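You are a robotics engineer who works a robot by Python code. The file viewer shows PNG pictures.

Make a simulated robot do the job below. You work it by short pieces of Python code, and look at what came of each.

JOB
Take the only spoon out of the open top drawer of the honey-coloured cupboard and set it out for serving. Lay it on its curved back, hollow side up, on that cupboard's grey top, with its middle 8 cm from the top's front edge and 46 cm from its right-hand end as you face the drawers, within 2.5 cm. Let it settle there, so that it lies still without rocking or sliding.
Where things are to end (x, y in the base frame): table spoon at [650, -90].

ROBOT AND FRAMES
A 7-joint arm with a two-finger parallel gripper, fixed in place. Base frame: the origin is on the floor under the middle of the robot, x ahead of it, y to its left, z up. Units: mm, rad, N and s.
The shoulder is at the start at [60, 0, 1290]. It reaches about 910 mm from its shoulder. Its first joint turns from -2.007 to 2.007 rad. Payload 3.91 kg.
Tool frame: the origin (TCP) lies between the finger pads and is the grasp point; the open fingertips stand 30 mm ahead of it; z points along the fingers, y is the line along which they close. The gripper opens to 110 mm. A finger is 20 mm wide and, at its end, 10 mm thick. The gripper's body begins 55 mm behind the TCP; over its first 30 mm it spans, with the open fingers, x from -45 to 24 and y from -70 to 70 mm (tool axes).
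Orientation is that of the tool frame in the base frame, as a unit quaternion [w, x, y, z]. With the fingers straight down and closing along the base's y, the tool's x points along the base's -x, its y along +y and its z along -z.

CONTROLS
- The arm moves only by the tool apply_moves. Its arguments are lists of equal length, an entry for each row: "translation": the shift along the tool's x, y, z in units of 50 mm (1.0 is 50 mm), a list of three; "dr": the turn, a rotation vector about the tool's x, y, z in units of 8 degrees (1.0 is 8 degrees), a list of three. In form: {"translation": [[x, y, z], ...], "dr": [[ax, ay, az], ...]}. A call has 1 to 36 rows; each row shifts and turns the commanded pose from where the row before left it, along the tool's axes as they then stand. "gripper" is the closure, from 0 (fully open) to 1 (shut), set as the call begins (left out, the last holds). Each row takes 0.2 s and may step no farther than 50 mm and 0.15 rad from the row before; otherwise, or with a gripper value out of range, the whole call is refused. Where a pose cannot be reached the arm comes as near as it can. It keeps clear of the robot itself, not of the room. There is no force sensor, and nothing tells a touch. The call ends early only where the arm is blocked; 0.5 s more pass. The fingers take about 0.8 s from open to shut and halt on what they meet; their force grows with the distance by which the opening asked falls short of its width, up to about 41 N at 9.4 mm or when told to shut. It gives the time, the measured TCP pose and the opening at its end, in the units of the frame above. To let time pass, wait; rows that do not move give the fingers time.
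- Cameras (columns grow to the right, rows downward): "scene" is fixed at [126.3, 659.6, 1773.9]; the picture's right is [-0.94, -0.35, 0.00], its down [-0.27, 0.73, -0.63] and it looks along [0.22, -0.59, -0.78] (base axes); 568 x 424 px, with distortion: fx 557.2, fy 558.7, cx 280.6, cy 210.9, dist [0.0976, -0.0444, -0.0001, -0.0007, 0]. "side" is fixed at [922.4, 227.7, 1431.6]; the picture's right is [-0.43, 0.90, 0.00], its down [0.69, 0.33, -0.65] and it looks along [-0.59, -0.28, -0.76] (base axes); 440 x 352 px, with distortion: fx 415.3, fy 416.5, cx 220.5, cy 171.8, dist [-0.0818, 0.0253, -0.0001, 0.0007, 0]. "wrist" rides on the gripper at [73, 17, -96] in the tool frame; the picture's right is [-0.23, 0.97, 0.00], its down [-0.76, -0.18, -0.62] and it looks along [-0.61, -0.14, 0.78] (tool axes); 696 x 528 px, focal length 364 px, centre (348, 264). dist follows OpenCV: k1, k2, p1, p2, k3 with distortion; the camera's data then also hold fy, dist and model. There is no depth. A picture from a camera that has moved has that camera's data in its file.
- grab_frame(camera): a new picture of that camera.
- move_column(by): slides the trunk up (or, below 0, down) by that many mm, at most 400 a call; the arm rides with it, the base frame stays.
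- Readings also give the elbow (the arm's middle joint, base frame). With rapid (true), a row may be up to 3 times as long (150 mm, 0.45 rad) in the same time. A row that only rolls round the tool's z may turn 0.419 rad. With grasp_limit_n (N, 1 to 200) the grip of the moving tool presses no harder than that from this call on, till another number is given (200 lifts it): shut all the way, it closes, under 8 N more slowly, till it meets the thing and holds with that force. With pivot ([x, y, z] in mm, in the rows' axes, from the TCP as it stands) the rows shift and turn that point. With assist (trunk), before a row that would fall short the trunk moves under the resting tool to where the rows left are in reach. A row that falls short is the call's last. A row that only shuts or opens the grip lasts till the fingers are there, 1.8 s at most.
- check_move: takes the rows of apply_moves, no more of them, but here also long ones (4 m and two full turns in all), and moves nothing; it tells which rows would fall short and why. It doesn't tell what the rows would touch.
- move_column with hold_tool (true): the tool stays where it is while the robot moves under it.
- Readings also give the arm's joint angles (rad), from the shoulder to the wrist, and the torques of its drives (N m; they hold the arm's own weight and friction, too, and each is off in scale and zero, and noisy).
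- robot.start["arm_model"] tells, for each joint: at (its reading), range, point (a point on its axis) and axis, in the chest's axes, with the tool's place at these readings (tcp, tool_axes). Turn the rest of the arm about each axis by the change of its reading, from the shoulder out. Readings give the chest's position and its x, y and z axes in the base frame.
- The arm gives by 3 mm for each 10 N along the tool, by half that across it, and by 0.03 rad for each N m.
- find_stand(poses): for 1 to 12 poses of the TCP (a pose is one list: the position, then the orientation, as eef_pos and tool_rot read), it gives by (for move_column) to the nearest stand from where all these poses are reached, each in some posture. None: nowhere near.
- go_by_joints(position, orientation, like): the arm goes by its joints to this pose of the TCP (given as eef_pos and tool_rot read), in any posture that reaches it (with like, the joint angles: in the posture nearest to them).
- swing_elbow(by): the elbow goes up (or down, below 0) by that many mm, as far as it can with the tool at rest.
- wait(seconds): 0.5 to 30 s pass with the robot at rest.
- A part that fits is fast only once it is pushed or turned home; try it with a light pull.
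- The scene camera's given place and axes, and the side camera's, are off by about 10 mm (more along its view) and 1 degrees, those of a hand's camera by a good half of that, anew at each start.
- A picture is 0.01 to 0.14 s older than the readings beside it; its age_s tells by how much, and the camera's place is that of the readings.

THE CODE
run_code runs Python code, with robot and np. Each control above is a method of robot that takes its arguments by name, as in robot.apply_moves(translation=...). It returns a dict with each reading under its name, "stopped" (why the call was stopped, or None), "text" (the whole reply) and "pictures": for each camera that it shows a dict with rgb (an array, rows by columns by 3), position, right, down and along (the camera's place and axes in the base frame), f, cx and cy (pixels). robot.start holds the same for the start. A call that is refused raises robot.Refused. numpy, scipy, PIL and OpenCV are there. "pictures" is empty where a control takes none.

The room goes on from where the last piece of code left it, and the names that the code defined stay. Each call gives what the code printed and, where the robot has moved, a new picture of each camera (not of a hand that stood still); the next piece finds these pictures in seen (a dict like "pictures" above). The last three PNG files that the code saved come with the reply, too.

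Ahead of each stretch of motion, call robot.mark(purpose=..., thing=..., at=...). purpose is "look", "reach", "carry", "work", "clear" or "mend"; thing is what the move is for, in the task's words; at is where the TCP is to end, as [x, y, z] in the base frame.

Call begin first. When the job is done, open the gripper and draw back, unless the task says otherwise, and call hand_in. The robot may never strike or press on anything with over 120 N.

Request:
begin()

```text
The code runs in /workdir/runs/start0.
time: 0.0
eef_pos: [676.3, -6.8, 1039.6]
tool_rot: [0.0, 0.0, 1.0, 0.0]
gripper_width: 110.2
joint angles: [0.052, 1.103, 0.08, 1.225, -0.098, 0.817, 0.051]
joint torques: [0.79, -24.65, 0.2, -5.38, -0.14, -0.06, -0.1]
elbow: [425.7, -15.8, 1429.8]
trunk travel left (down, up): [-875.0, 115.0]
chest position: [0.4, -0.6, 1289.6]
chest axes: [[1.0, 0.0, -0.0002], [0.0, 1.0, 0.0], [0.0002, 0.0, 1.0]]
at 0 s; pictures: scene, wrist, side
```

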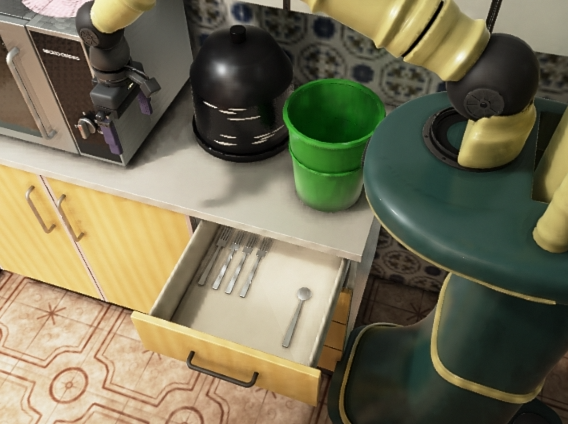

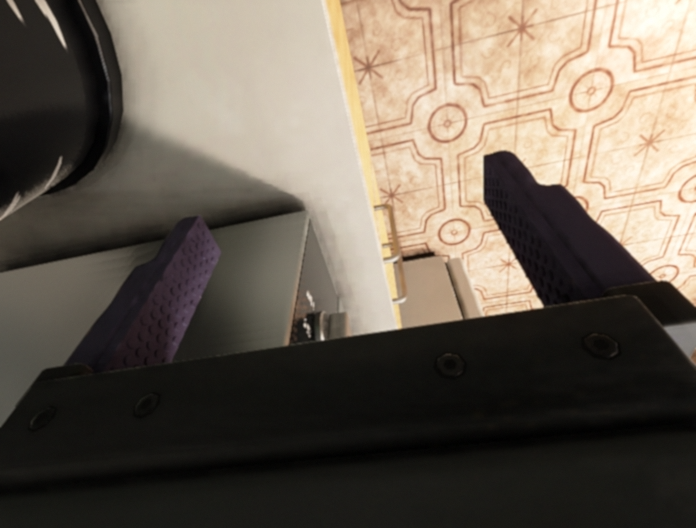

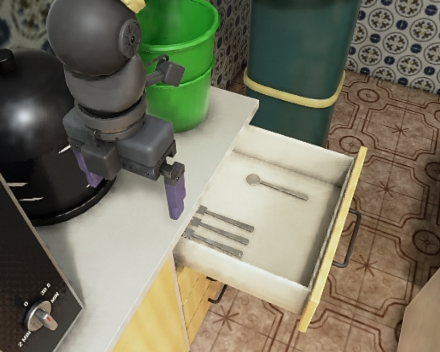

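```python
import numpy as np, cv2
from PIL import Image
S=robot.start
print(S.keys())
print(S['text'])
for k,v in S['pictures'].items():
    print(k,{a:b for a,b in v.items() if a!='rgb'})
print(S['arm_model'])
for k in ['scene','side']:
    im=Image.fromarray(S['pictures'][k]['rgb'])
    im.resize((im.width*3,im.height*3),Image.LANCZOS).save(k+'_big.png')
```

```text
dict_keys(['stopped', 'text', 'time', 'eef_pos', 'tool_rot', 'gripper_width', 'joint angles', 'joint torques', 'elbow', 'trunk travel left (down, up)', 'chest position', 'chest axes', 'pictures', 'arm_model'])
time: 0.0
eef_pos: [676.3, -6.8, 1039.6]
tool_rot: [0.0, 0.0, 1.0, 0.0]
gripper_width: 110.2
joint angles: [0.052, 1.103, 0.08, 1.225, -0.098, 0.817, 0.051]
joint torques: [0.79, -24.65, 0.2, -5.38, -0.14, -0.06, -0.1]
elbow: [425.7, -15.8, 1429.8]
trunk travel left (down, up): [-875.0, 115.0]
chest position: [0.4, -0.6, 1289.6]
chest axes: [[1.0, 0.0, -0.0002], [0.0, 1.0, 0.0], [0.0002, 0.0, 1.0]]
scene {'position': array([ 126.3,  659.6, 1773.9]), 'right': array([-0.9384, -0.3455,  0.    ]), 'down': array([-0.2688,  0.7301, -0.6283]), 'along': array([ 0.2171, -0.5896, -0.778 ]), 'f': 557.2, 'cx': 280.6, 'cy': 210.9, 'fy': 558.7, 'dist': array([ 0.0976, -0.0444, -0.0001, -0.0007,  0.    ]), 'model': 'radial', 'age_s': 0.114}
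wrist {'position': array([ 602.8,   10.1, 1137. ]), 'right': array([ 0.2275,  0.9738, -0.0013]), 'down': array([ 0.7607, -0.1769,  0.6245]), 'along': array([ 0.6079, -0.143 , -0.7811]), 'f': 363.6, 'cx': 348.0, 'cy': 264.0, 'age_s': 0.105}
side {'position': array([ 922.4,  227.7, 1431.6]), 'right': array([-0.4273,  0.9041,  0.    ]), 'down': array([ 0.6886,  0.3255, -0.648 ]), 'along': array([-0.5858, -0.2769, -0.7617]), 'f': 415.3, 'cx': 220.5, 'cy': 171.8, 'fy': 416.5, 'dist': array([-0.0818,  0.0253, -0.0001,  0.0007,  0.    ]), 'model': 'radial', 'age_s': 0.12}
{'at': [0.05288, 1.10357, 0.08029, 1.22452, -0.09809, 0.81699, 0.05061], 'range': [[-1.95477, 1.95477], [-0.31416, 2.70526], [-2.56563, 2.56563], [0.03491, 2.56563], [-2.86234, 2.86234], [-2.00713, 2.00713], [-3.00197, 3.00197]], 'point': [[59.7, 0.0, -99.8], [59.7, 0.0, 0.2], [163.6, -5.5, 52.8], [423.0, -16.2, 141.9], [521.3, -14.9, 100.9], [675.6, -7.1, -44.0], [675.7, -7.1, -114.0]], 'axis': [[0.0002, 0.0, -1.0], [0.0528, 0.9986, 0.0], [0.8915, -0.0471, 0.4506], [0.0165, 0.9973, 0.0717], [0.7284, 0.0371, -0.6841], [-0.0507, 0.9987, 0.0002], [0.0003, 0.0002, -1.0]], 'slides': [False, False, False, False, False, False, False], 'tcp': [675.7, -7.0, -249.0], 'tool_axes': [[-1.0, -0.0001, -0.0003], [-0.0001, 1.0, 0.0002], [0.0003, 0.0002, -1.0]]}
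at 0 s; pictures: scene_big.png, side_big.png
```

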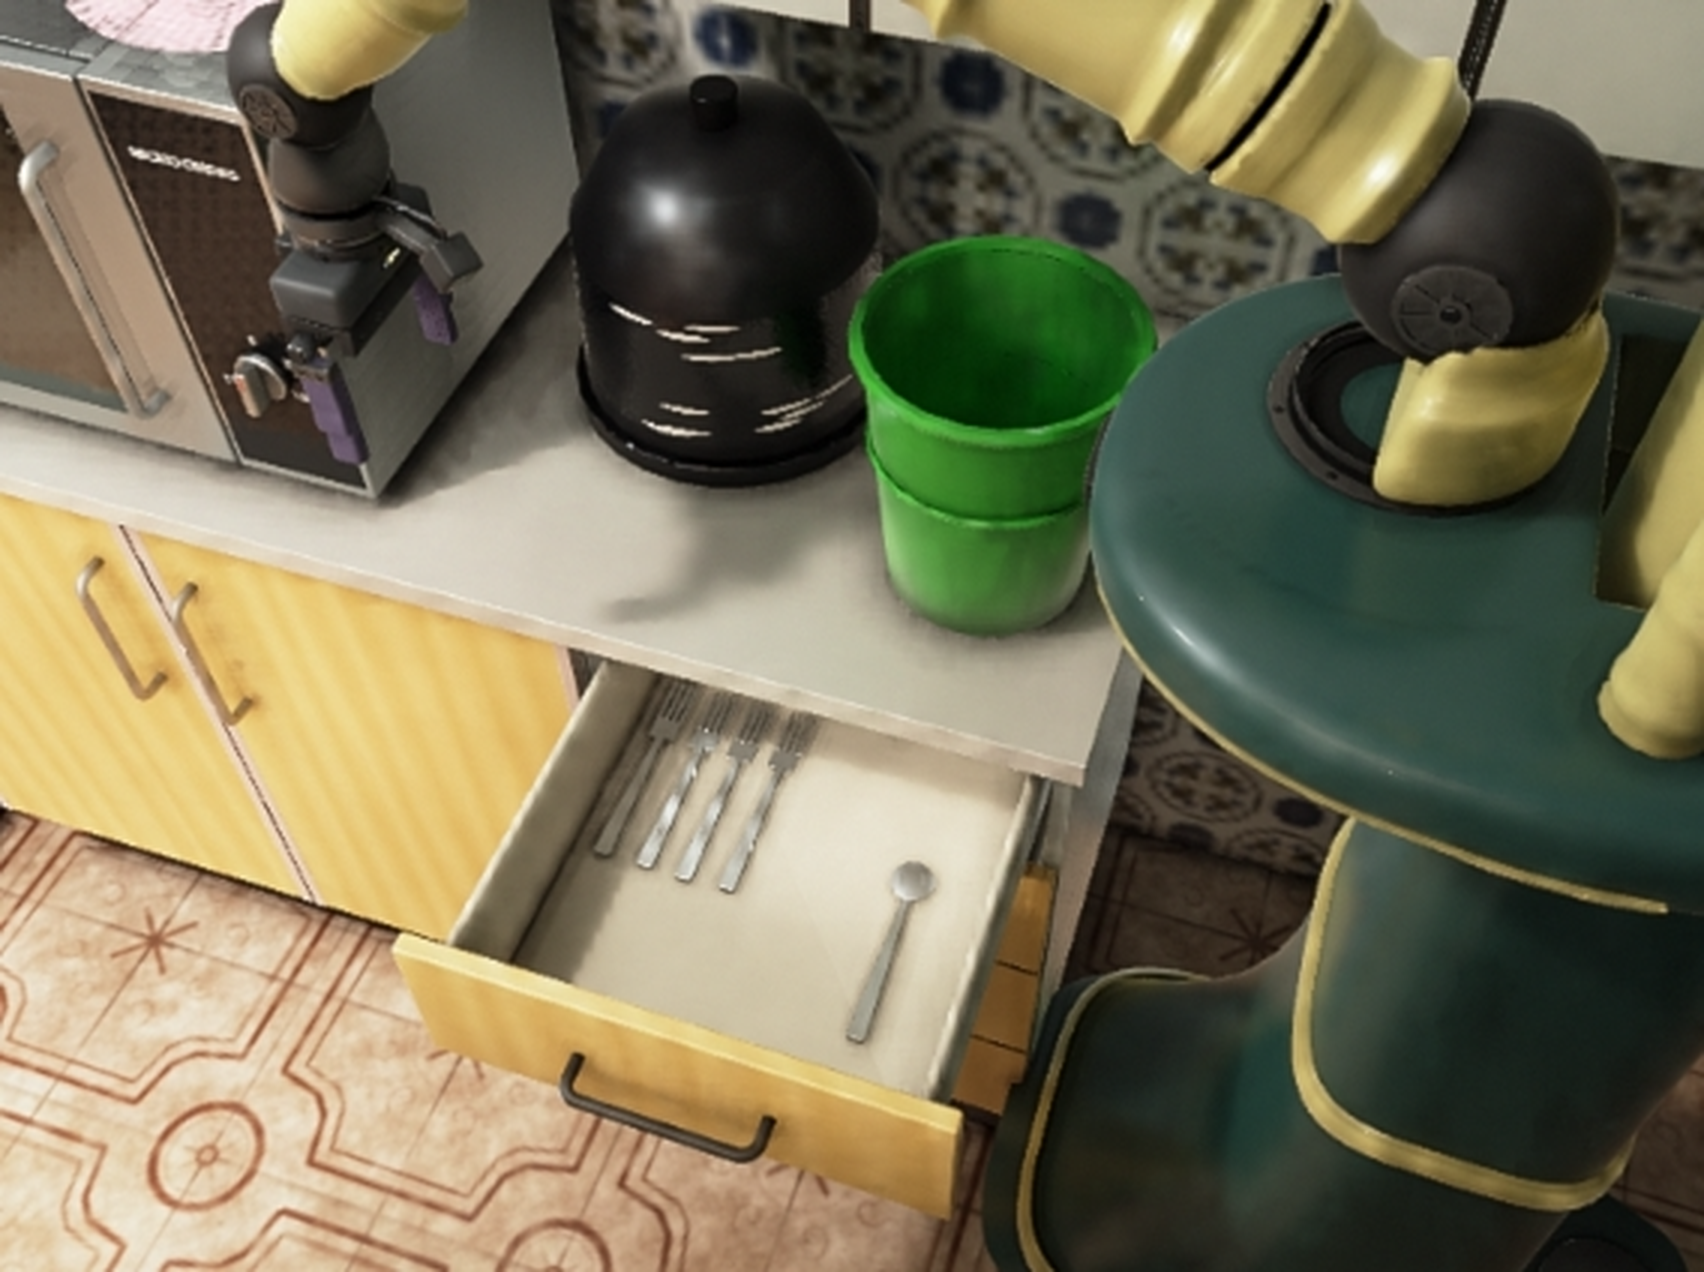

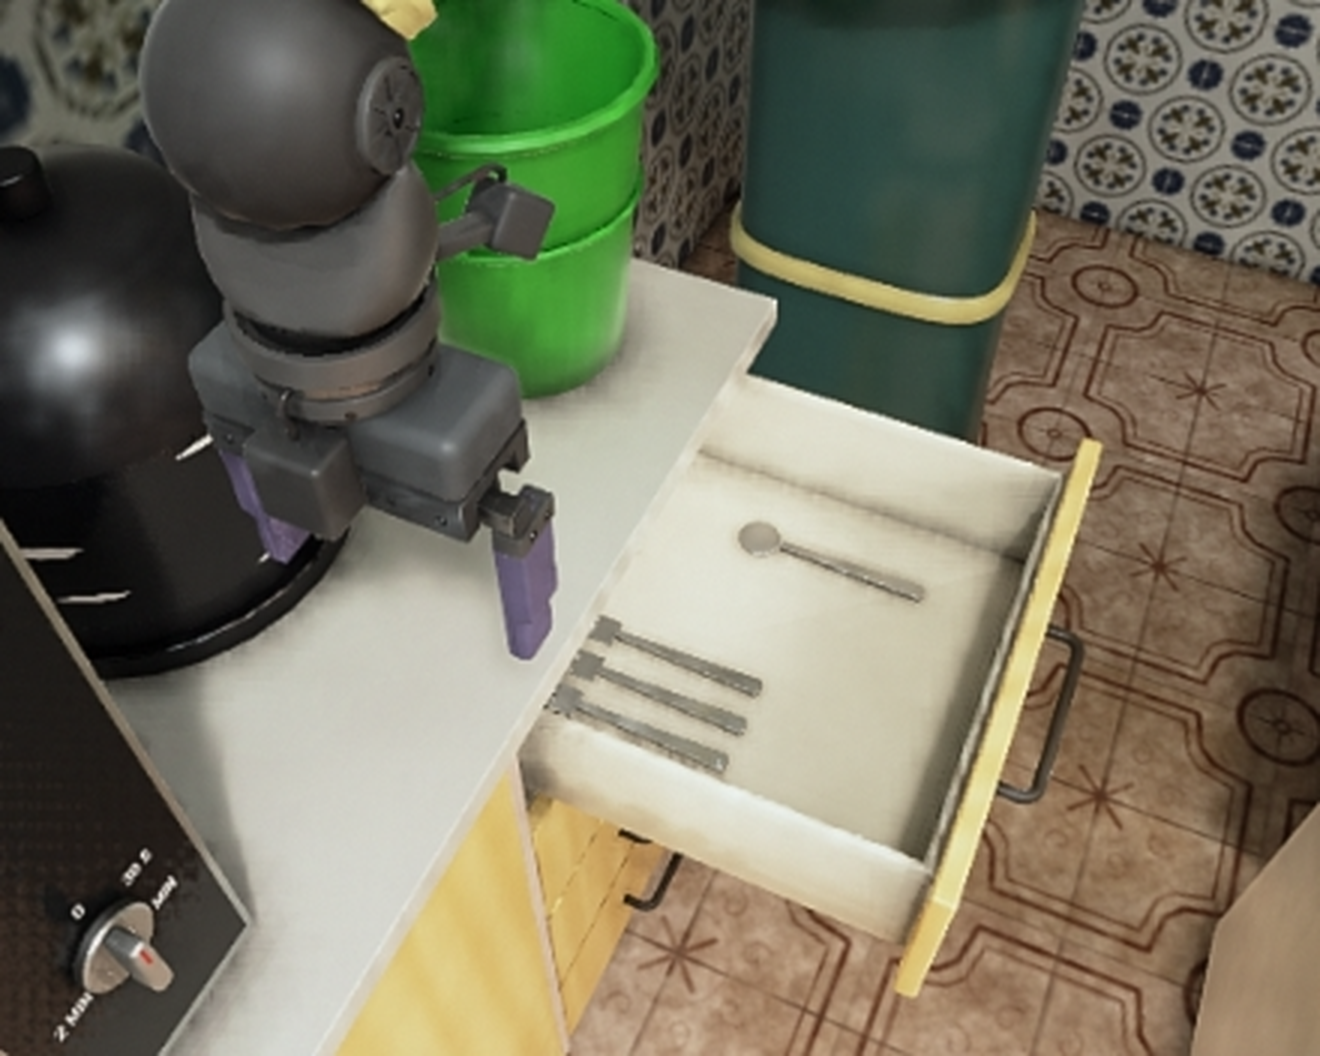

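```python
def ray(c,uv):
    K=np.array([[c['f'],0,c['cx']],[0,c.get('fy',c['f']),c['cy']],[0,0,1.]])
    d=c.get('dist',np.zeros(5))
    n=cv2.undistortPoints(np.array([[uv]],float),K,np.array(d,float))[0,0]
    v=n[0]*np.array(c['right'])+n[1]*np.array(c['down'])+np.array(c['along'])
    return np.array(c['position'],float),v/np.linalg.norm(v)
def proj(c,P):
    P=np.atleast_2d(P)-c['position']
    X=np.stack([P@c['right'],P@c['down'],P@c['along']],1)
    K=np.array([[c['f'],0,c['cx']],[0,c.get('fy',c['f']),c['cy']],[0,0,1.]])
    d=np.array(c.get('dist',np.zeros(5)),float)
    return cv2.projectPoints(X,np.zeros(3),np.zeros(3),K,d)[0][:,0]
def tri(obs):
    A=np.zeros((3,3));b=np.zeros(3);R=[]
    for c,uv in obs:
        o,v=ray(c,uv);M=np.eye(3)-np.outer(v,v);A+=M;b+=M@o;R.append((o,M))
    P=np.linalg.solve(A,b)
    return P,[np.linalg.norm(M@(P-o)) for o,M in R]
def onz(c,uv,z):
    o,v=ray(c,uv);return o+v*(z-o[2])/v[2]
def crop(c,box,s,name):
    im=Image.fromarray(c['rgb']).crop(box);im.resize((im.width*s,im.height*s),Image.BICUBIC).save(name)
sc=S['pictures']['scene'];sd=S['pictures']['side'];wr=S['pictures']['wrist']
b=lambda u,v:((u+.5)/3-.5,(v+.5)/3-.5)
pts={'topcorner':((1083,769),(776,300)),
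'bowl':((913,881),(759,539)),
'handle_end':((856,1040),(922,595)),
'front_R':((961,1108),(1101,442)),
'front_L':((394,946),(951,905)),
'front_Lbot':((436,1046),(915,995)),
'fork4end':((728,891),(760,688)),
'fork3end':((685,880),(745,727)),
'fork2end':((646,866),(727,764)),
'micro_corner':((375,497),(249,922)),
}
for k,(a,c) in pts.items():
    P,e=tri([(sc,b(*a)),(sd,b(*c))]);print(k,P.round(1),np.round(e,1))
crop(sc,(265,275,335,360),12,'a.png');crop(sd,(235,160,320,215),12,'b.png')
Image.fromarray(wr['rgb']).resize((1392,1056),Image.BICUBIC).save('c.png')
```

```text
topcorner [198.2 -18.2 801.9] [2.5 2.5]
bowl [305.8  20.9 647.8] [3.3 3.3]
handle_end [302.9 158.6 647.2] [3.6 3.6]
front_R [208.6 241.9 775.8] [9.6 9.6]
front_L [597.5 251.7 764.9] [2. 2.]
front_Lbot [595.7 253.9 618.8] [2.5 2.5]
fork4end [436.8  76.4 646.1] [2.6 2.6]
fork3end [471.9  79.  645.8] [2.9 2.9]
fork2end [505.3  78.8 646.3] [3.4 3.4]
micro_corner [786.9 -72.9 811.8] [1. 1.]
at 0 s; pictures: a.png, b.png, c.png
```

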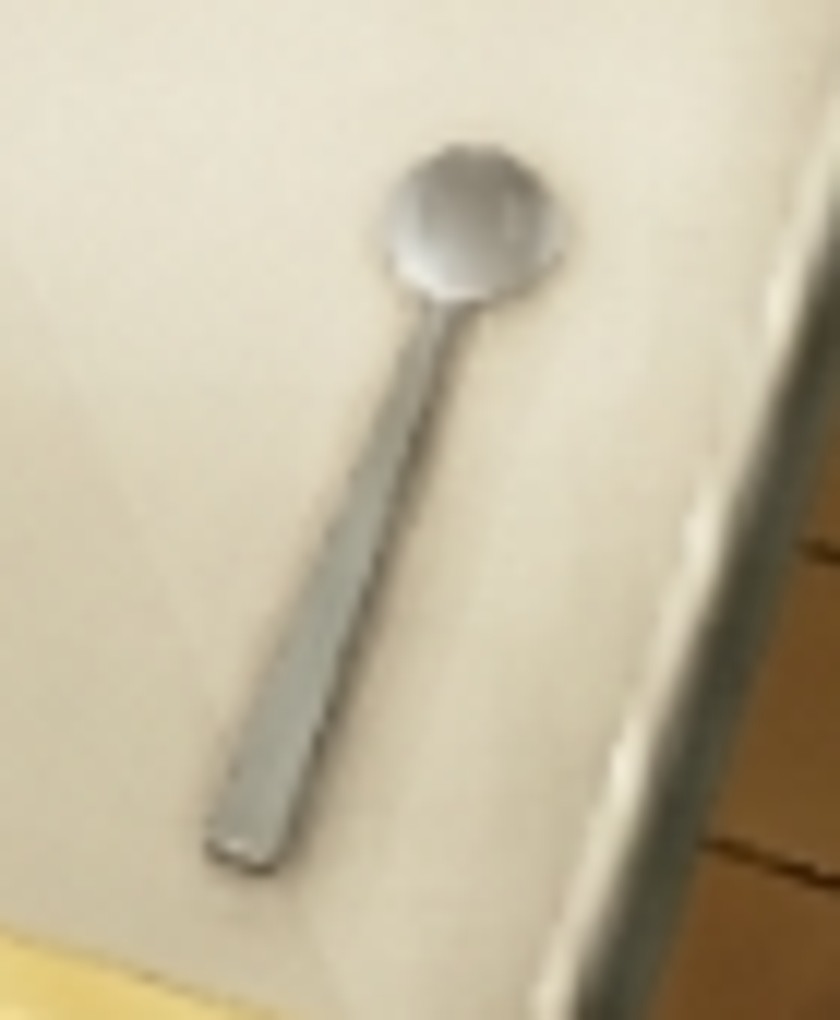

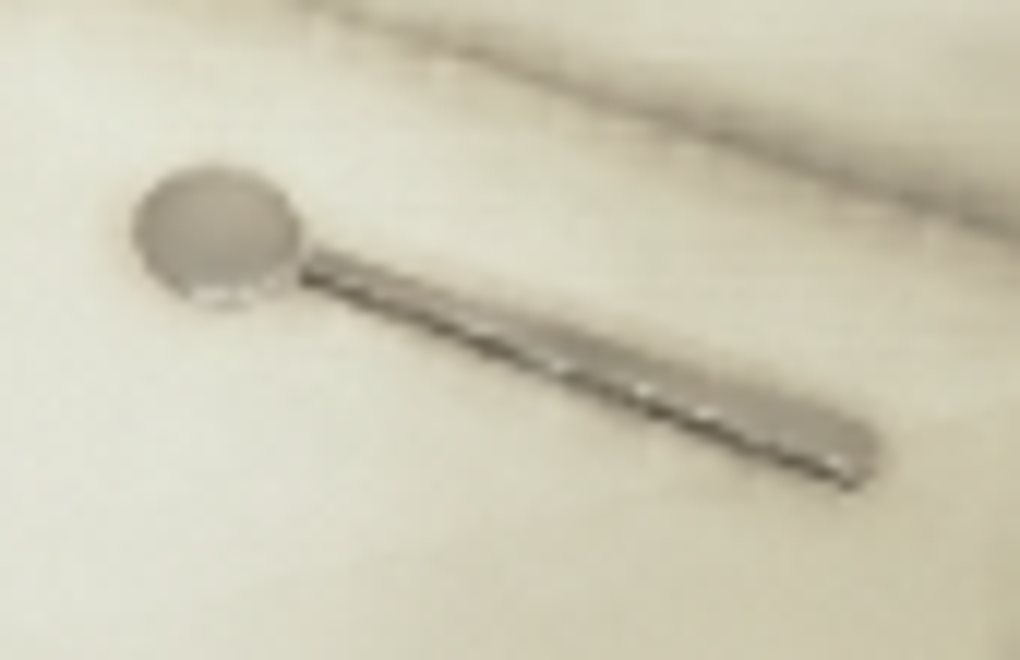

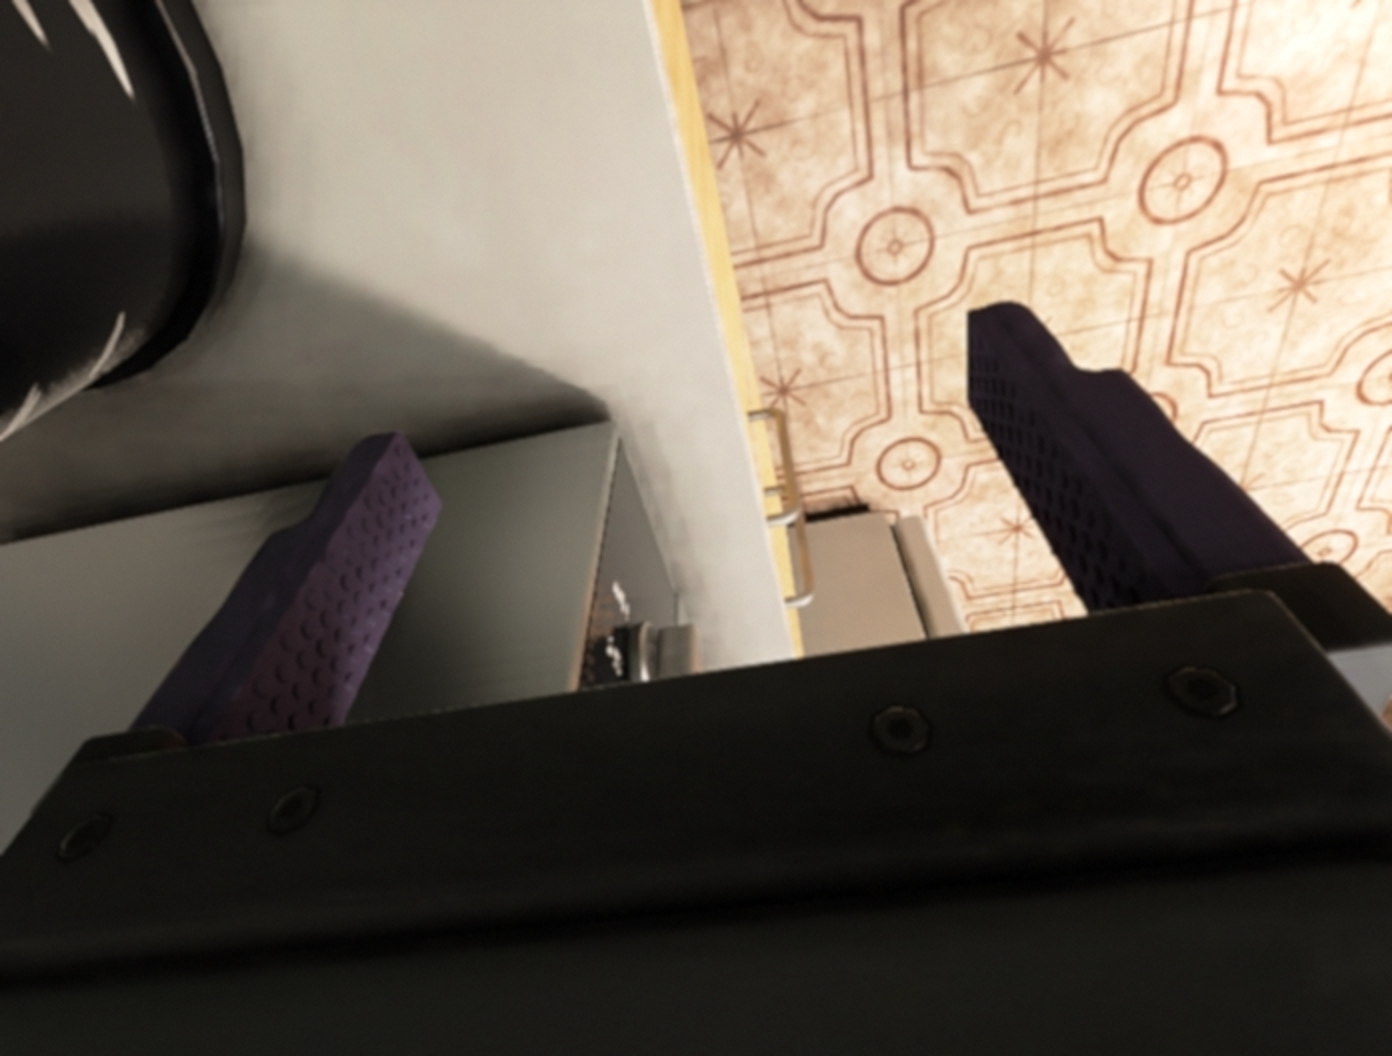

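```python
from scipy.spatial.transform import Rotation as Rot
def Rq(q): return Rot.from_quat([q[1],q[2],q[3],q[0]])
def qR(R): x,y,z,w=R.as_quat(); return [w,x,y,z]
def overlay(c,P,box,s,name,col=(255,0,0)):
    im=Image.fromarray(c['rgb']).crop(box);im=np.array(im.resize((im.width*s,im.height*s),Image.BICUBIC))
    for u,v in proj(c,np.array(P,float)):
        cv2.circle(im,(int(round((u-box[0]+.5)*s-.5)),int(round((v-box[1]+.5)*s-.5))),3,col,-1)
    Image.fromarray(im).save(name)
def tips(r):
    p=np.array(r['eef_pos']);R=Rq(r['tool_rot']);w=r['gripper_width']/2
    L=[[x,s*(w+t),30] for s in(-1,1) for t in (0,10) for x in(-10,10)]
    L+=[[x,y,-55] for x in(-45,24) for y in(-70,70)]
    return p+R.apply(np.array(L,float))
T=tips(S)
overlay(sc,T,(70,50,180,170),8,'a.png');overlay(sd,T,(50,90,210,235),7,'b.png');overlay(wr,T,(0,0,696,528),2,'c.png')
# drawer
for k,(a,c) in {'Rwall_front_top':((938,1098),(1060,476)),'Lwall_front_top':((452,945),(925,866))}.items():
    P,e=tri([(sc,b(*a)),(sd,b(*c))]);print(k,P.round(1),np.round(e,1))
print('R wall foot',onz(sd,b(700,452),643).round(),onz(sd,b(1022,562),643).round())
for uv in [(580,380),(600,435),(660,475),(730,487),(800,474),(850,445)]: print('dome',onz(sc,b(*uv),805).round())
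for uv in [(890,590),(930,625),(990,637),(1050,620),(1085,580)]: print('bucket',onz(sc,b(*uv),805).round())
for uv in [(0,475),(300,560),(570,632),(1083,769)]: print('edge',onz(sc,b(*uv),803).round())
print(tri([(sc,b(375,497)),(sd,b(249,922)),(wr,(613/2,420/2))]))
Rg=Rot.from_matrix(np.array([[0,1,0],[1,0,0],[0,0,-1.]]).T)
print(robot.find_stand(poses=[[304,85,675]+qR(Rg),[304,95,850]+qR(Rg),[650,-90,835,0,0,1,0]]))
```

```text
Rwall_front_top [226.  224.6 744.6] [6.9 6.9]
Lwall_front_top [570.6 230.5 744.9] [2.8 2.8]
R wall foot [236. -61. 643.] [235. 225. 643.]
dome [ 700. -256.  805.]
dome [ 656. -202.  805.]
dome [ 591. -177.  805.]
dome [ 533. -185.  805.]
dome [ 486. -218.  805.]
dome [ 460. -262.  805.]
bucket [ 378. -127.  805.]
bucket [ 338. -105.  805.]
bucket [ 293. -110.  805.]
bucket [ 256. -141.  805.]
bucket [ 241. -188.  805.]
edge [1077.    3.  803.]
edge [812.  -0. 803.]
edge [589.  -7. 803.]
edge [198. -20. 803.]
(array([785.37044719, -75.87319989, 806.40934312]), [np.float64(4.540641118847138), np.float64(0.6281917389857978), np.float64(4.584150448348157)])
{'stopped': None, 'text': 'by: -100.0', 'by': -100.0, 'pictures': {}}
at 0 s; pictures: scene, wrist, side, a.png, b.png, c.png
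```

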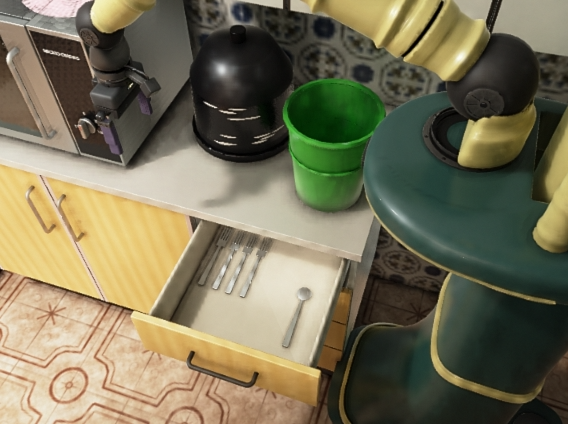

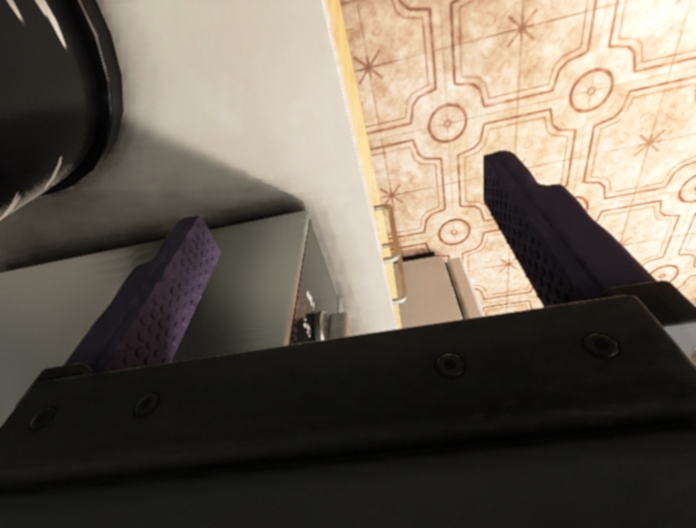

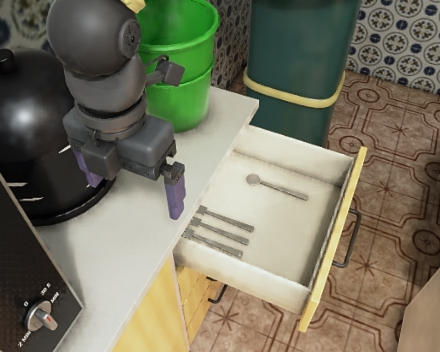

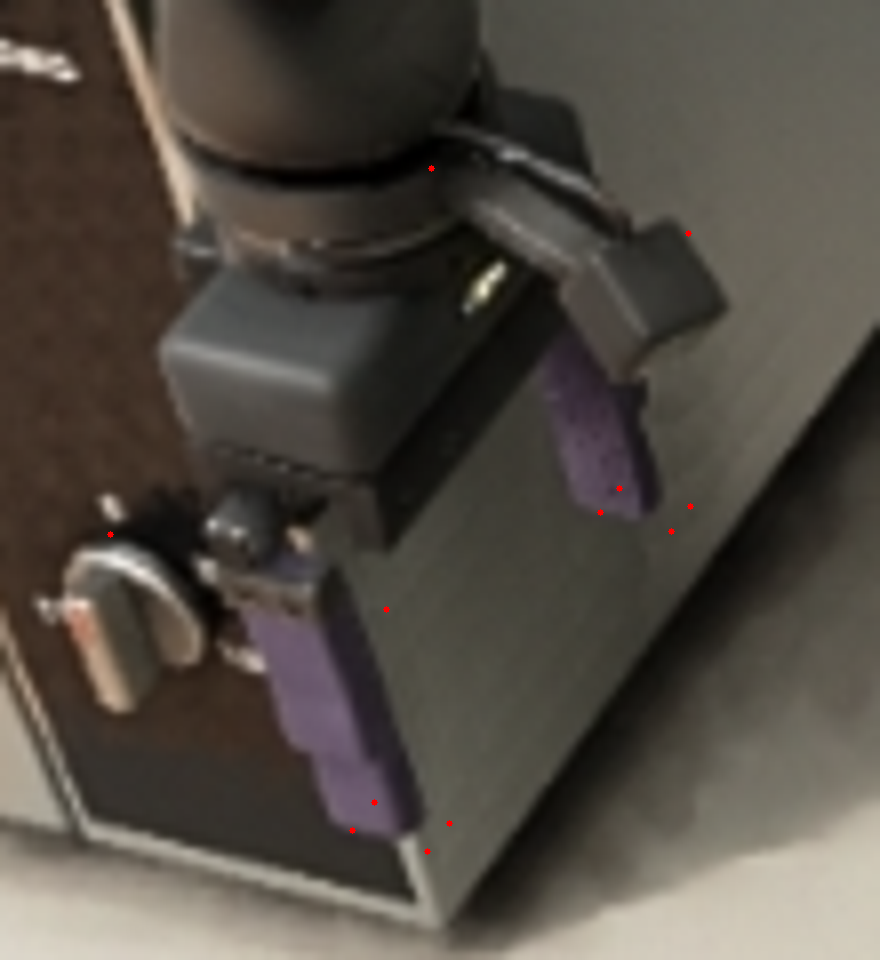

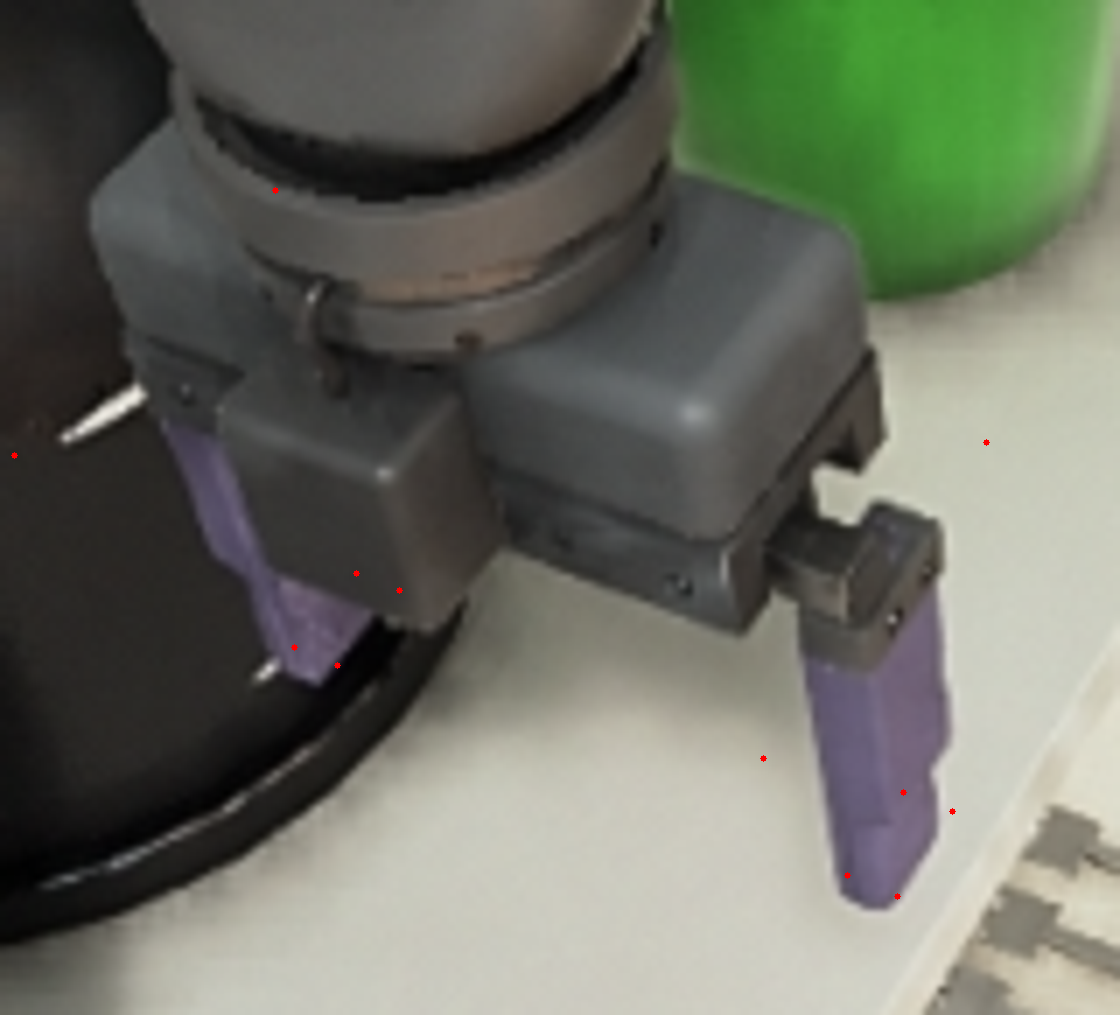

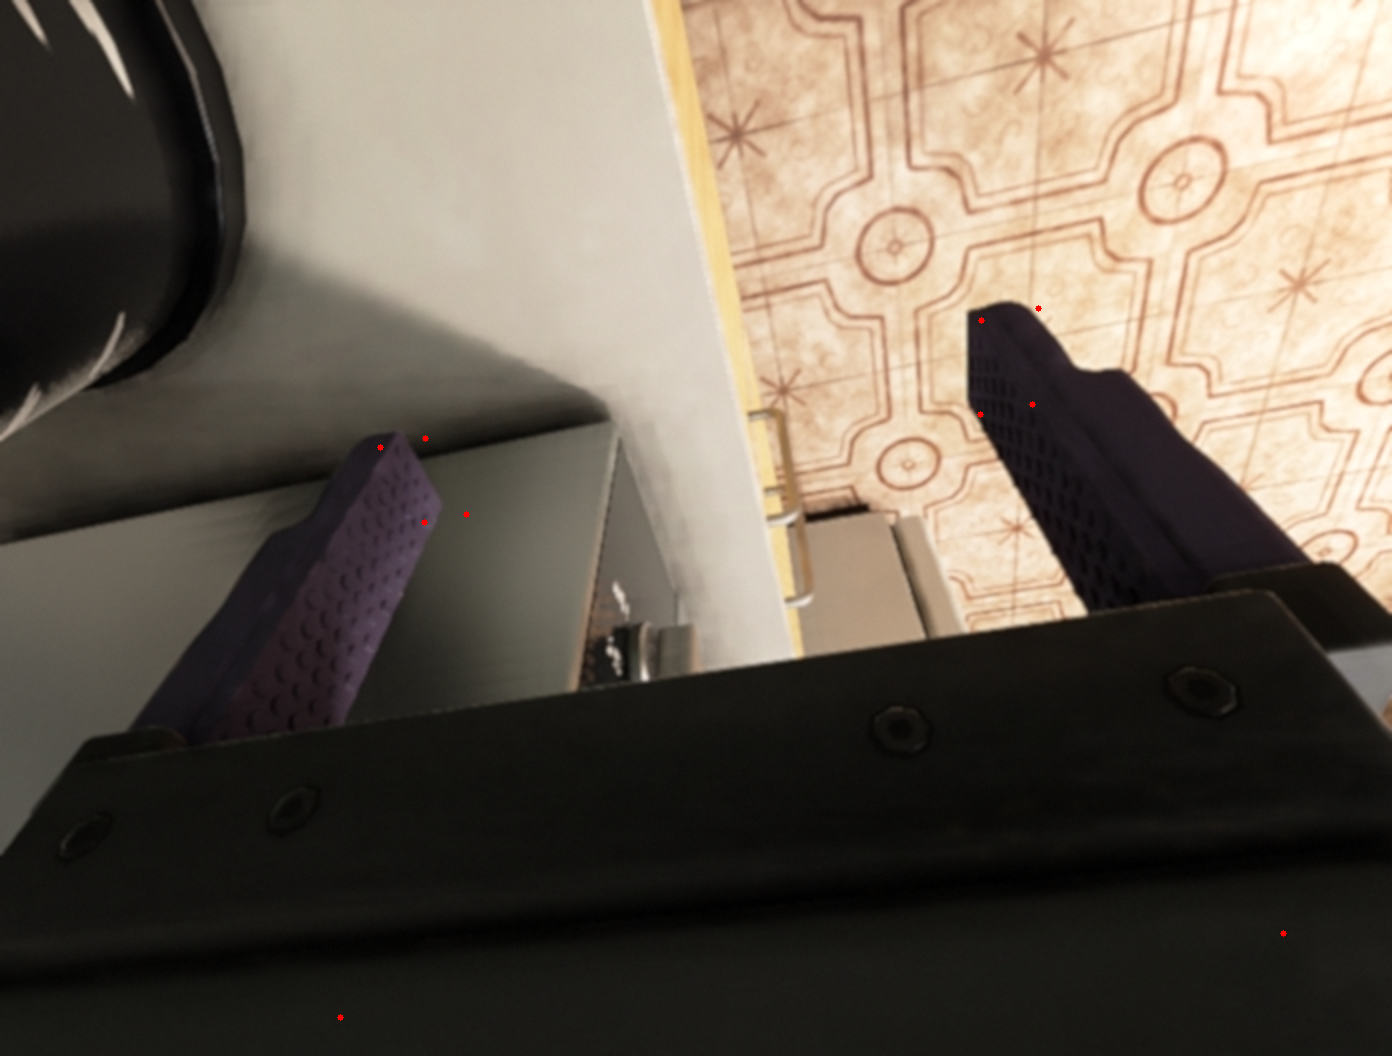

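```python
from scipy.spatial.transform import Slerp
def rows_from(p0,R0,poses):
    tr=[];dr=[];p=np.array(p0,float);R=R0
    for q,Q in poses:
        q=np.array(q,float)
        tr.append((R.inv().apply(q-p)/50).tolist());dr.append((np.degrees((R.inv()*Q).as_rotvec())/8).tolist())
        p,R=q,Q
    return dict(translation=tr,dr=dr)
def line(p0,R0,p1,R1,n):
    s=Slerp([0,1],Rot.concatenate([R0,R1]))
    return [(np.array(p0)+(np.array(p1)-np.array(p0))*t,s(t)) for t in np.arange(1,n+1)/n]
p0=np.array(S['eef_pos']);R0=Rq(S['tool_rot'])
path=line(p0,R0,[304,100,850],Rg,14)+line([304,100,850],Rg,[304,85,672],Rg,8)
print(robot.check_move(**rows_from(p0,R0,path))['text'])
for z in (1150,1190):
  print(z,[onz(sc,b(*uv),z).round()[:2].tolist() for uv in [(1092,500),(1110,410),(1170,340),(1260,290),(1105,590),(1200,710),(1350,810)]])
for z in (1000,1030,1060):
  print(z,[onz(sc,b(*uv),z).round()[:2].tolist() for uv in [(850,340),(900,405),(990,440),(1080,425),(1158,335),(1000,237)]])
  print('   ',[onz(sd,b(*uv),z).round()[:2].tolist() for uv in [(660,65),(620,0),(600,130),(500,152),(420,150)]])
```

```text
every row is in reach
1150 [[211.0, 61.0], [219.0, -7.0], [202.0, -72.0], [164.0, -130.0], [190.0, 117.0], [130.0, 172.0], [57.0, 203.0]]
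1190 [[206.0, 99.0], [213.0, 36.0], [197.0, -25.0], [162.0, -80.0], [185.0, 152.0], [130.0, 203.0], [62.0, 232.0]]
1000 [[427.0, -173.0], [374.0, -124.0], [308.0, -113.0], [256.0, -146.0], [229.0, -250.0], [363.0, -315.0]]
    [[235.0, -99.0], [166.0, -164.0], [322.0, -99.0], [369.0, -144.0], [388.0, -190.0]]
1030 [[416.0, -140.0], [364.0, -93.0], [301.0, -83.0], [251.0, -115.0], [225.0, -215.0], [354.0, -277.0]]
    [[283.0, -76.0], [218.0, -137.0], [364.0, -77.0], [408.0, -118.0], [425.0, -161.0]]
1060 [[404.0, -108.0], [355.0, -63.0], [294.0, -53.0], [246.0, -84.0], [221.0, -180.0], [344.0, -240.0]]
    [[331.0, -54.0], [271.0, -109.0], [405.0, -54.0], [446.0, -92.0], [462.0, -132.0]]
at 0 s; pictures: scene, wrist, side
```

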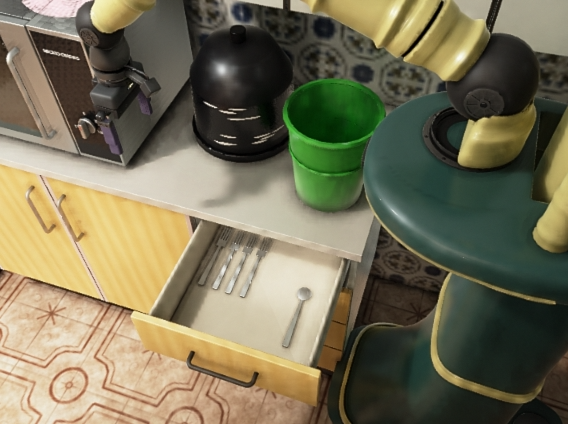

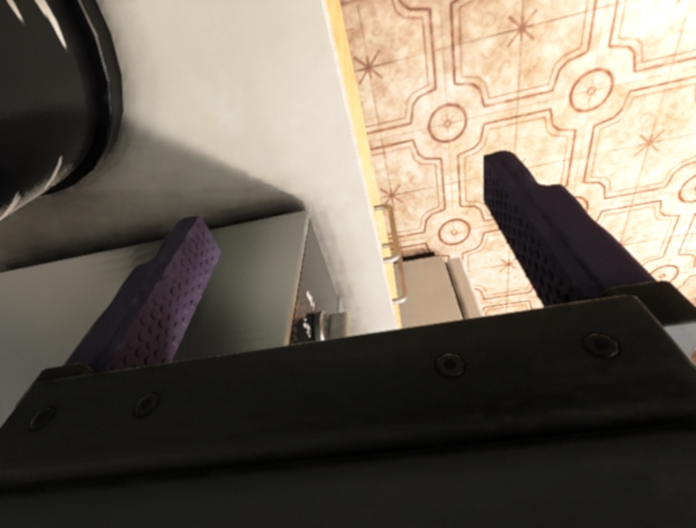

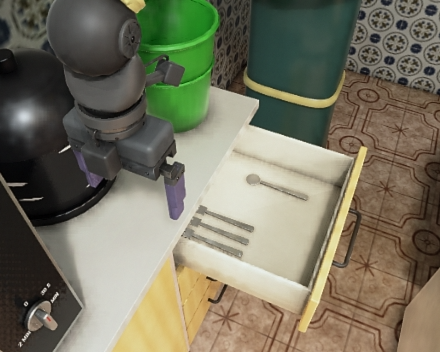

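```python
def ease(p0,R0,p1,R1,n):
    s=Slerp([0,1],Rot.concatenate([R0,R1]));t=np.arange(1,n+1)/n;t=3*t**2-2*t**3
    return [(np.array(p0,float)+(np.array(p1,float)-np.array(p0,float))*a,s(min(a,1))) for a in t]
def show(r): print(r['text'])
H1=np.array([304,115,820.])
path=ease(p0,R0,H1,Rg,17)
rows=rows_from(p0,R0,path)
print(robot.check_move(**rows)['text'])
robot.mark(purpose='reach',thing='table spoon',at=H1.tolist())
r1=robot.apply_moves(**rows,gripper=0.62);show(r1)
cmd=(H1,Rg)
```

```text
every row is in reach
time: 3.9
eef_pos: [302.5, 114.5, 819.9]
tool_rot: [-0.002, 0.706, 0.708, 0.0]
gripper_width: 41.5
joint angles: [-0.065, 1.475, 0.332, 2.244, 0.562, -0.646, 1.201]
joint torques: [0.86, -18.41, 1.96, 2.88, -0.27, 0.06, -0.13]
elbow: [448.8, 36.4, 1291.6]
joints allow a turn about the tool's z of: [2.618, -4.887]
trunk travel left (down, up): [-875.0, 115.0]
chest position: [0.4, -0.8, 1289.6]
chest axes: [[1.0, 0.0, -0.0003], [0.0, 1.0, 0.0002], [0.0003, -0.0002, 1.0]]
at 4 s; pictures: scene, wrist, side
```

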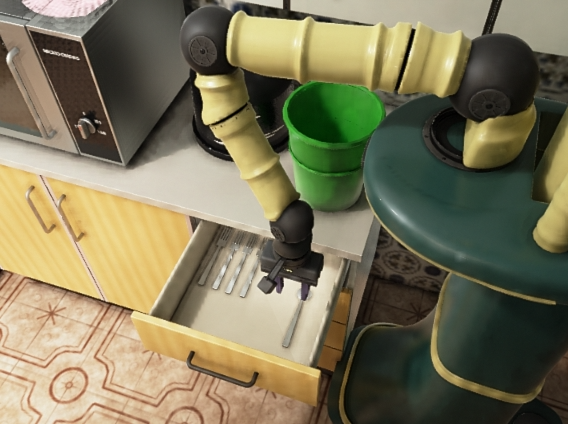

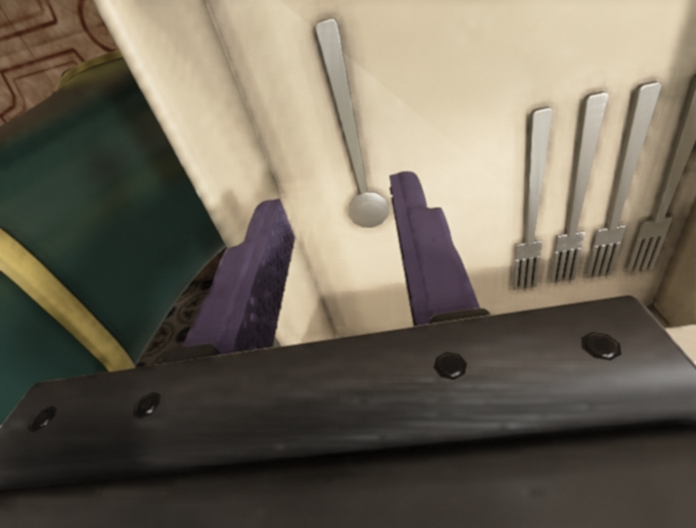

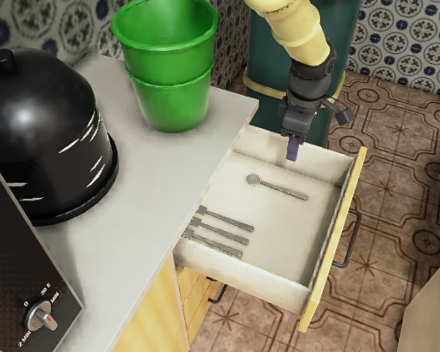

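```python
P1=seen; w1=P1['wrist']
print({a:b_ for a,b_ in w1.items() if a!='rgb'})
crop(w1,(250,0,460,260),5,'a.png')
overlay(P1['scene'],tips(r1),(240,230,350,360),8,'b.png');overlay(P1['side'],tips(r1),(240,80,370,210),8,'c.png')
print(proj(w1,tips(r1)[:8]).round(1))
```

```text
{'position': array([318.4, 187.4, 916.1]), 'right': array([ 0.9742, -0.2253, -0.0065]), 'down': array([-0.1723, -0.7628,  0.6234]), 'along': array([-0.1454, -0.6062, -0.782 ]), 'f': 363.6, 'cx': 348.0, 'cy': 264.0, 'age_s': 0.103}
[[309.7 242.5]
 [294.7 201.8]
 [287.3 246.8]
 [270.6 206.8]
 [407.2 223.7]
 [400.3 179.5]
 [431.9 218.9]
 [427.2 173.8]]
at 4 s; pictures: a.png, b.png, c.png
```

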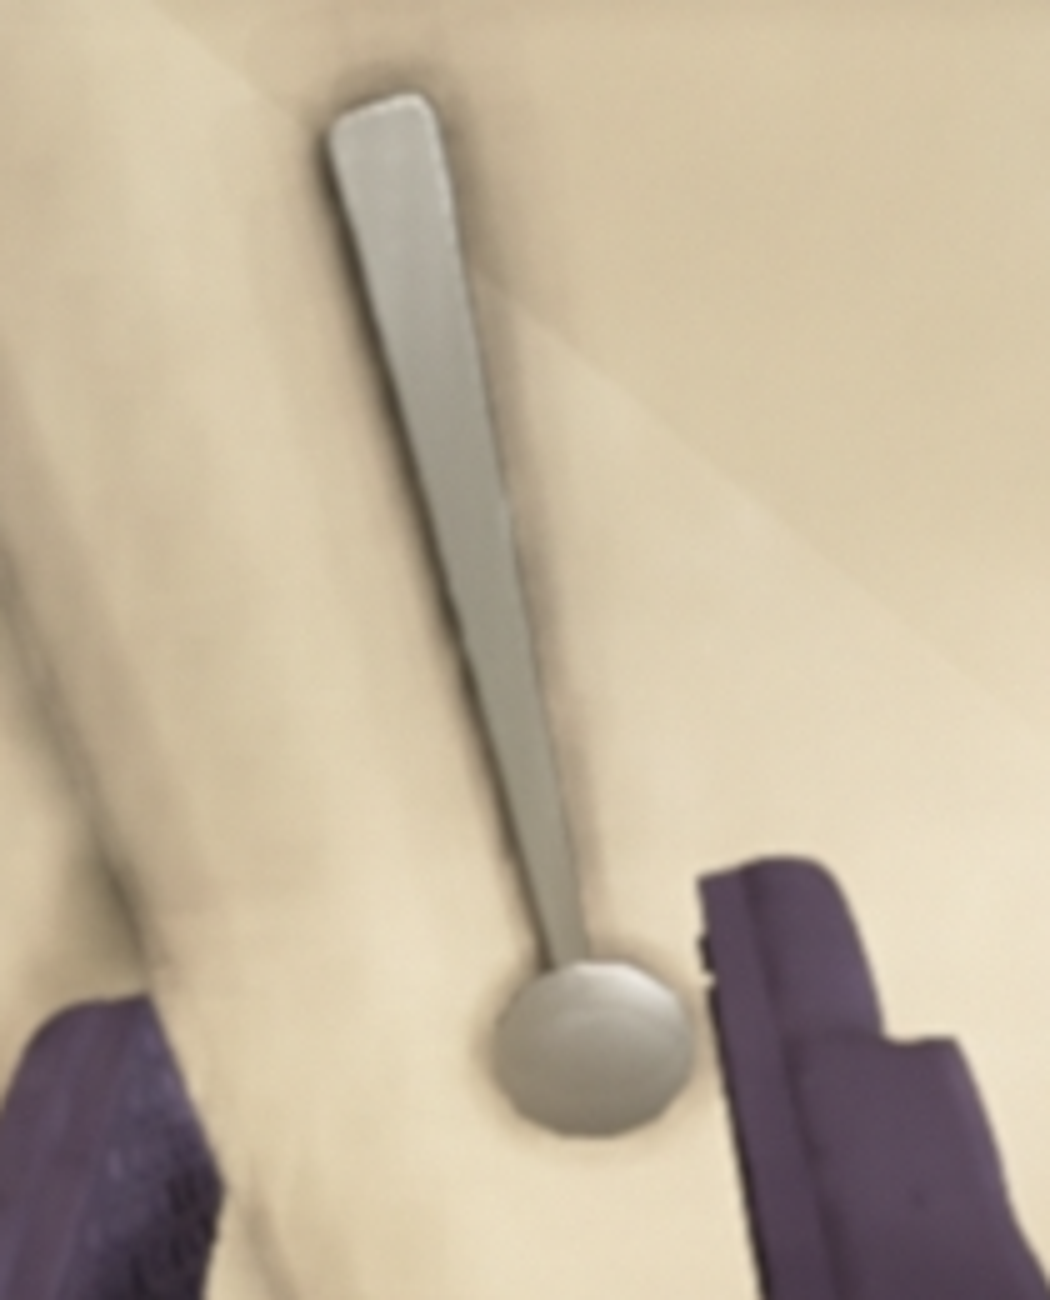

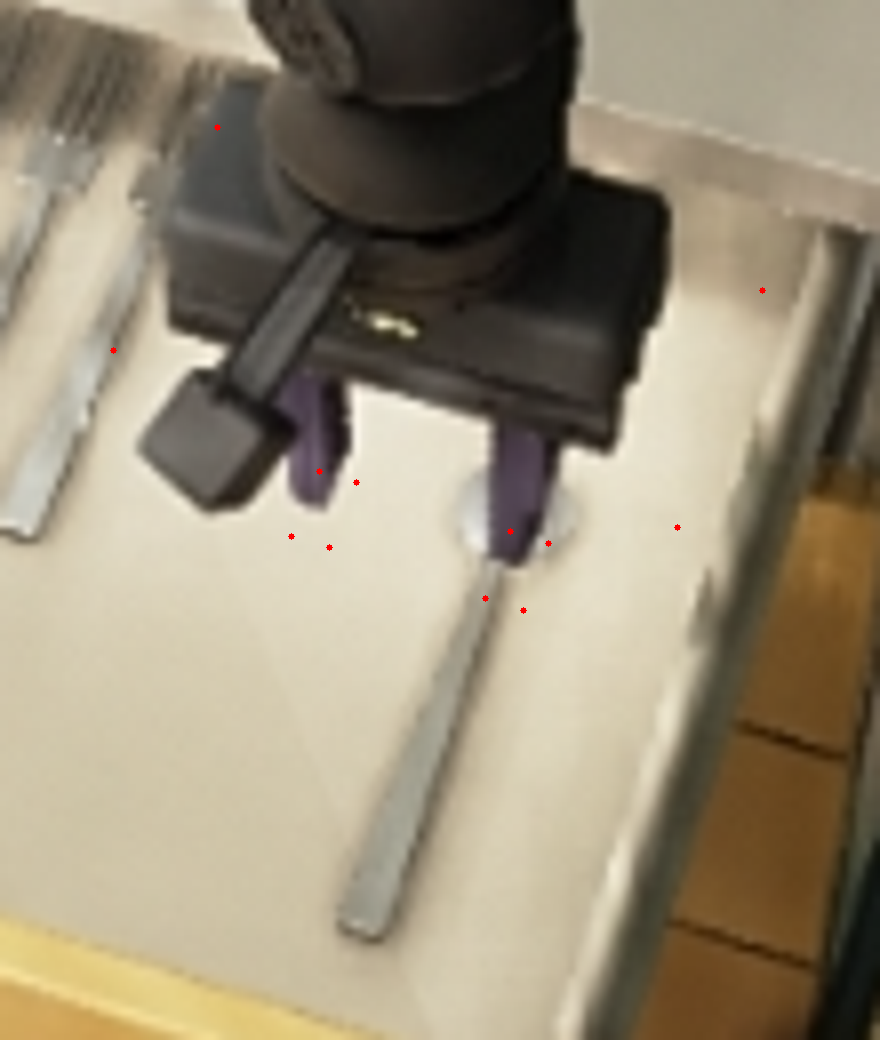

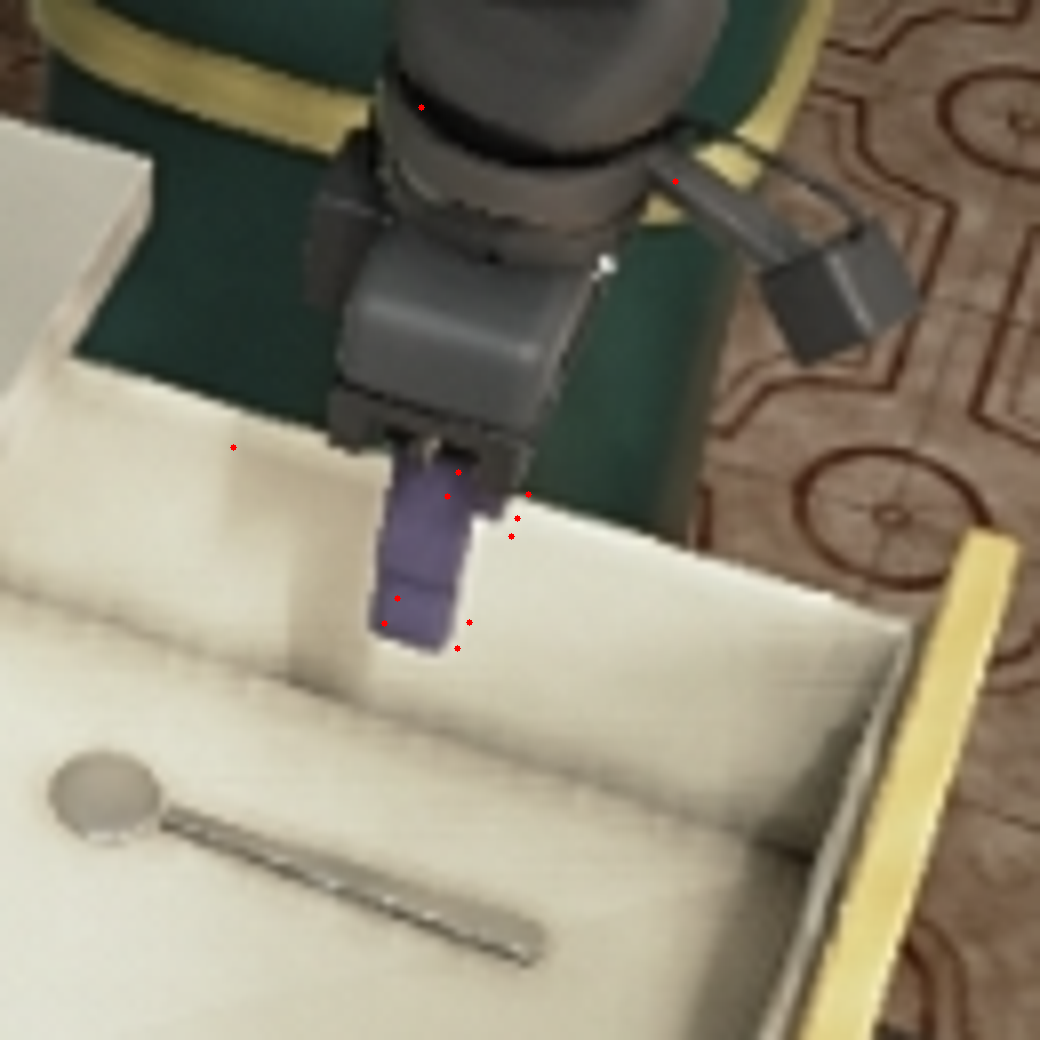

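```python
crop(w1,(490,60,696,310),5,'a.png')
crop(wr,(160,130,540,280),4,'b.png')
crop(sc,(190,215,285,305),12,'c.png')
```

```text
at 4 s; pictures: a.png, b.png, c.png
```

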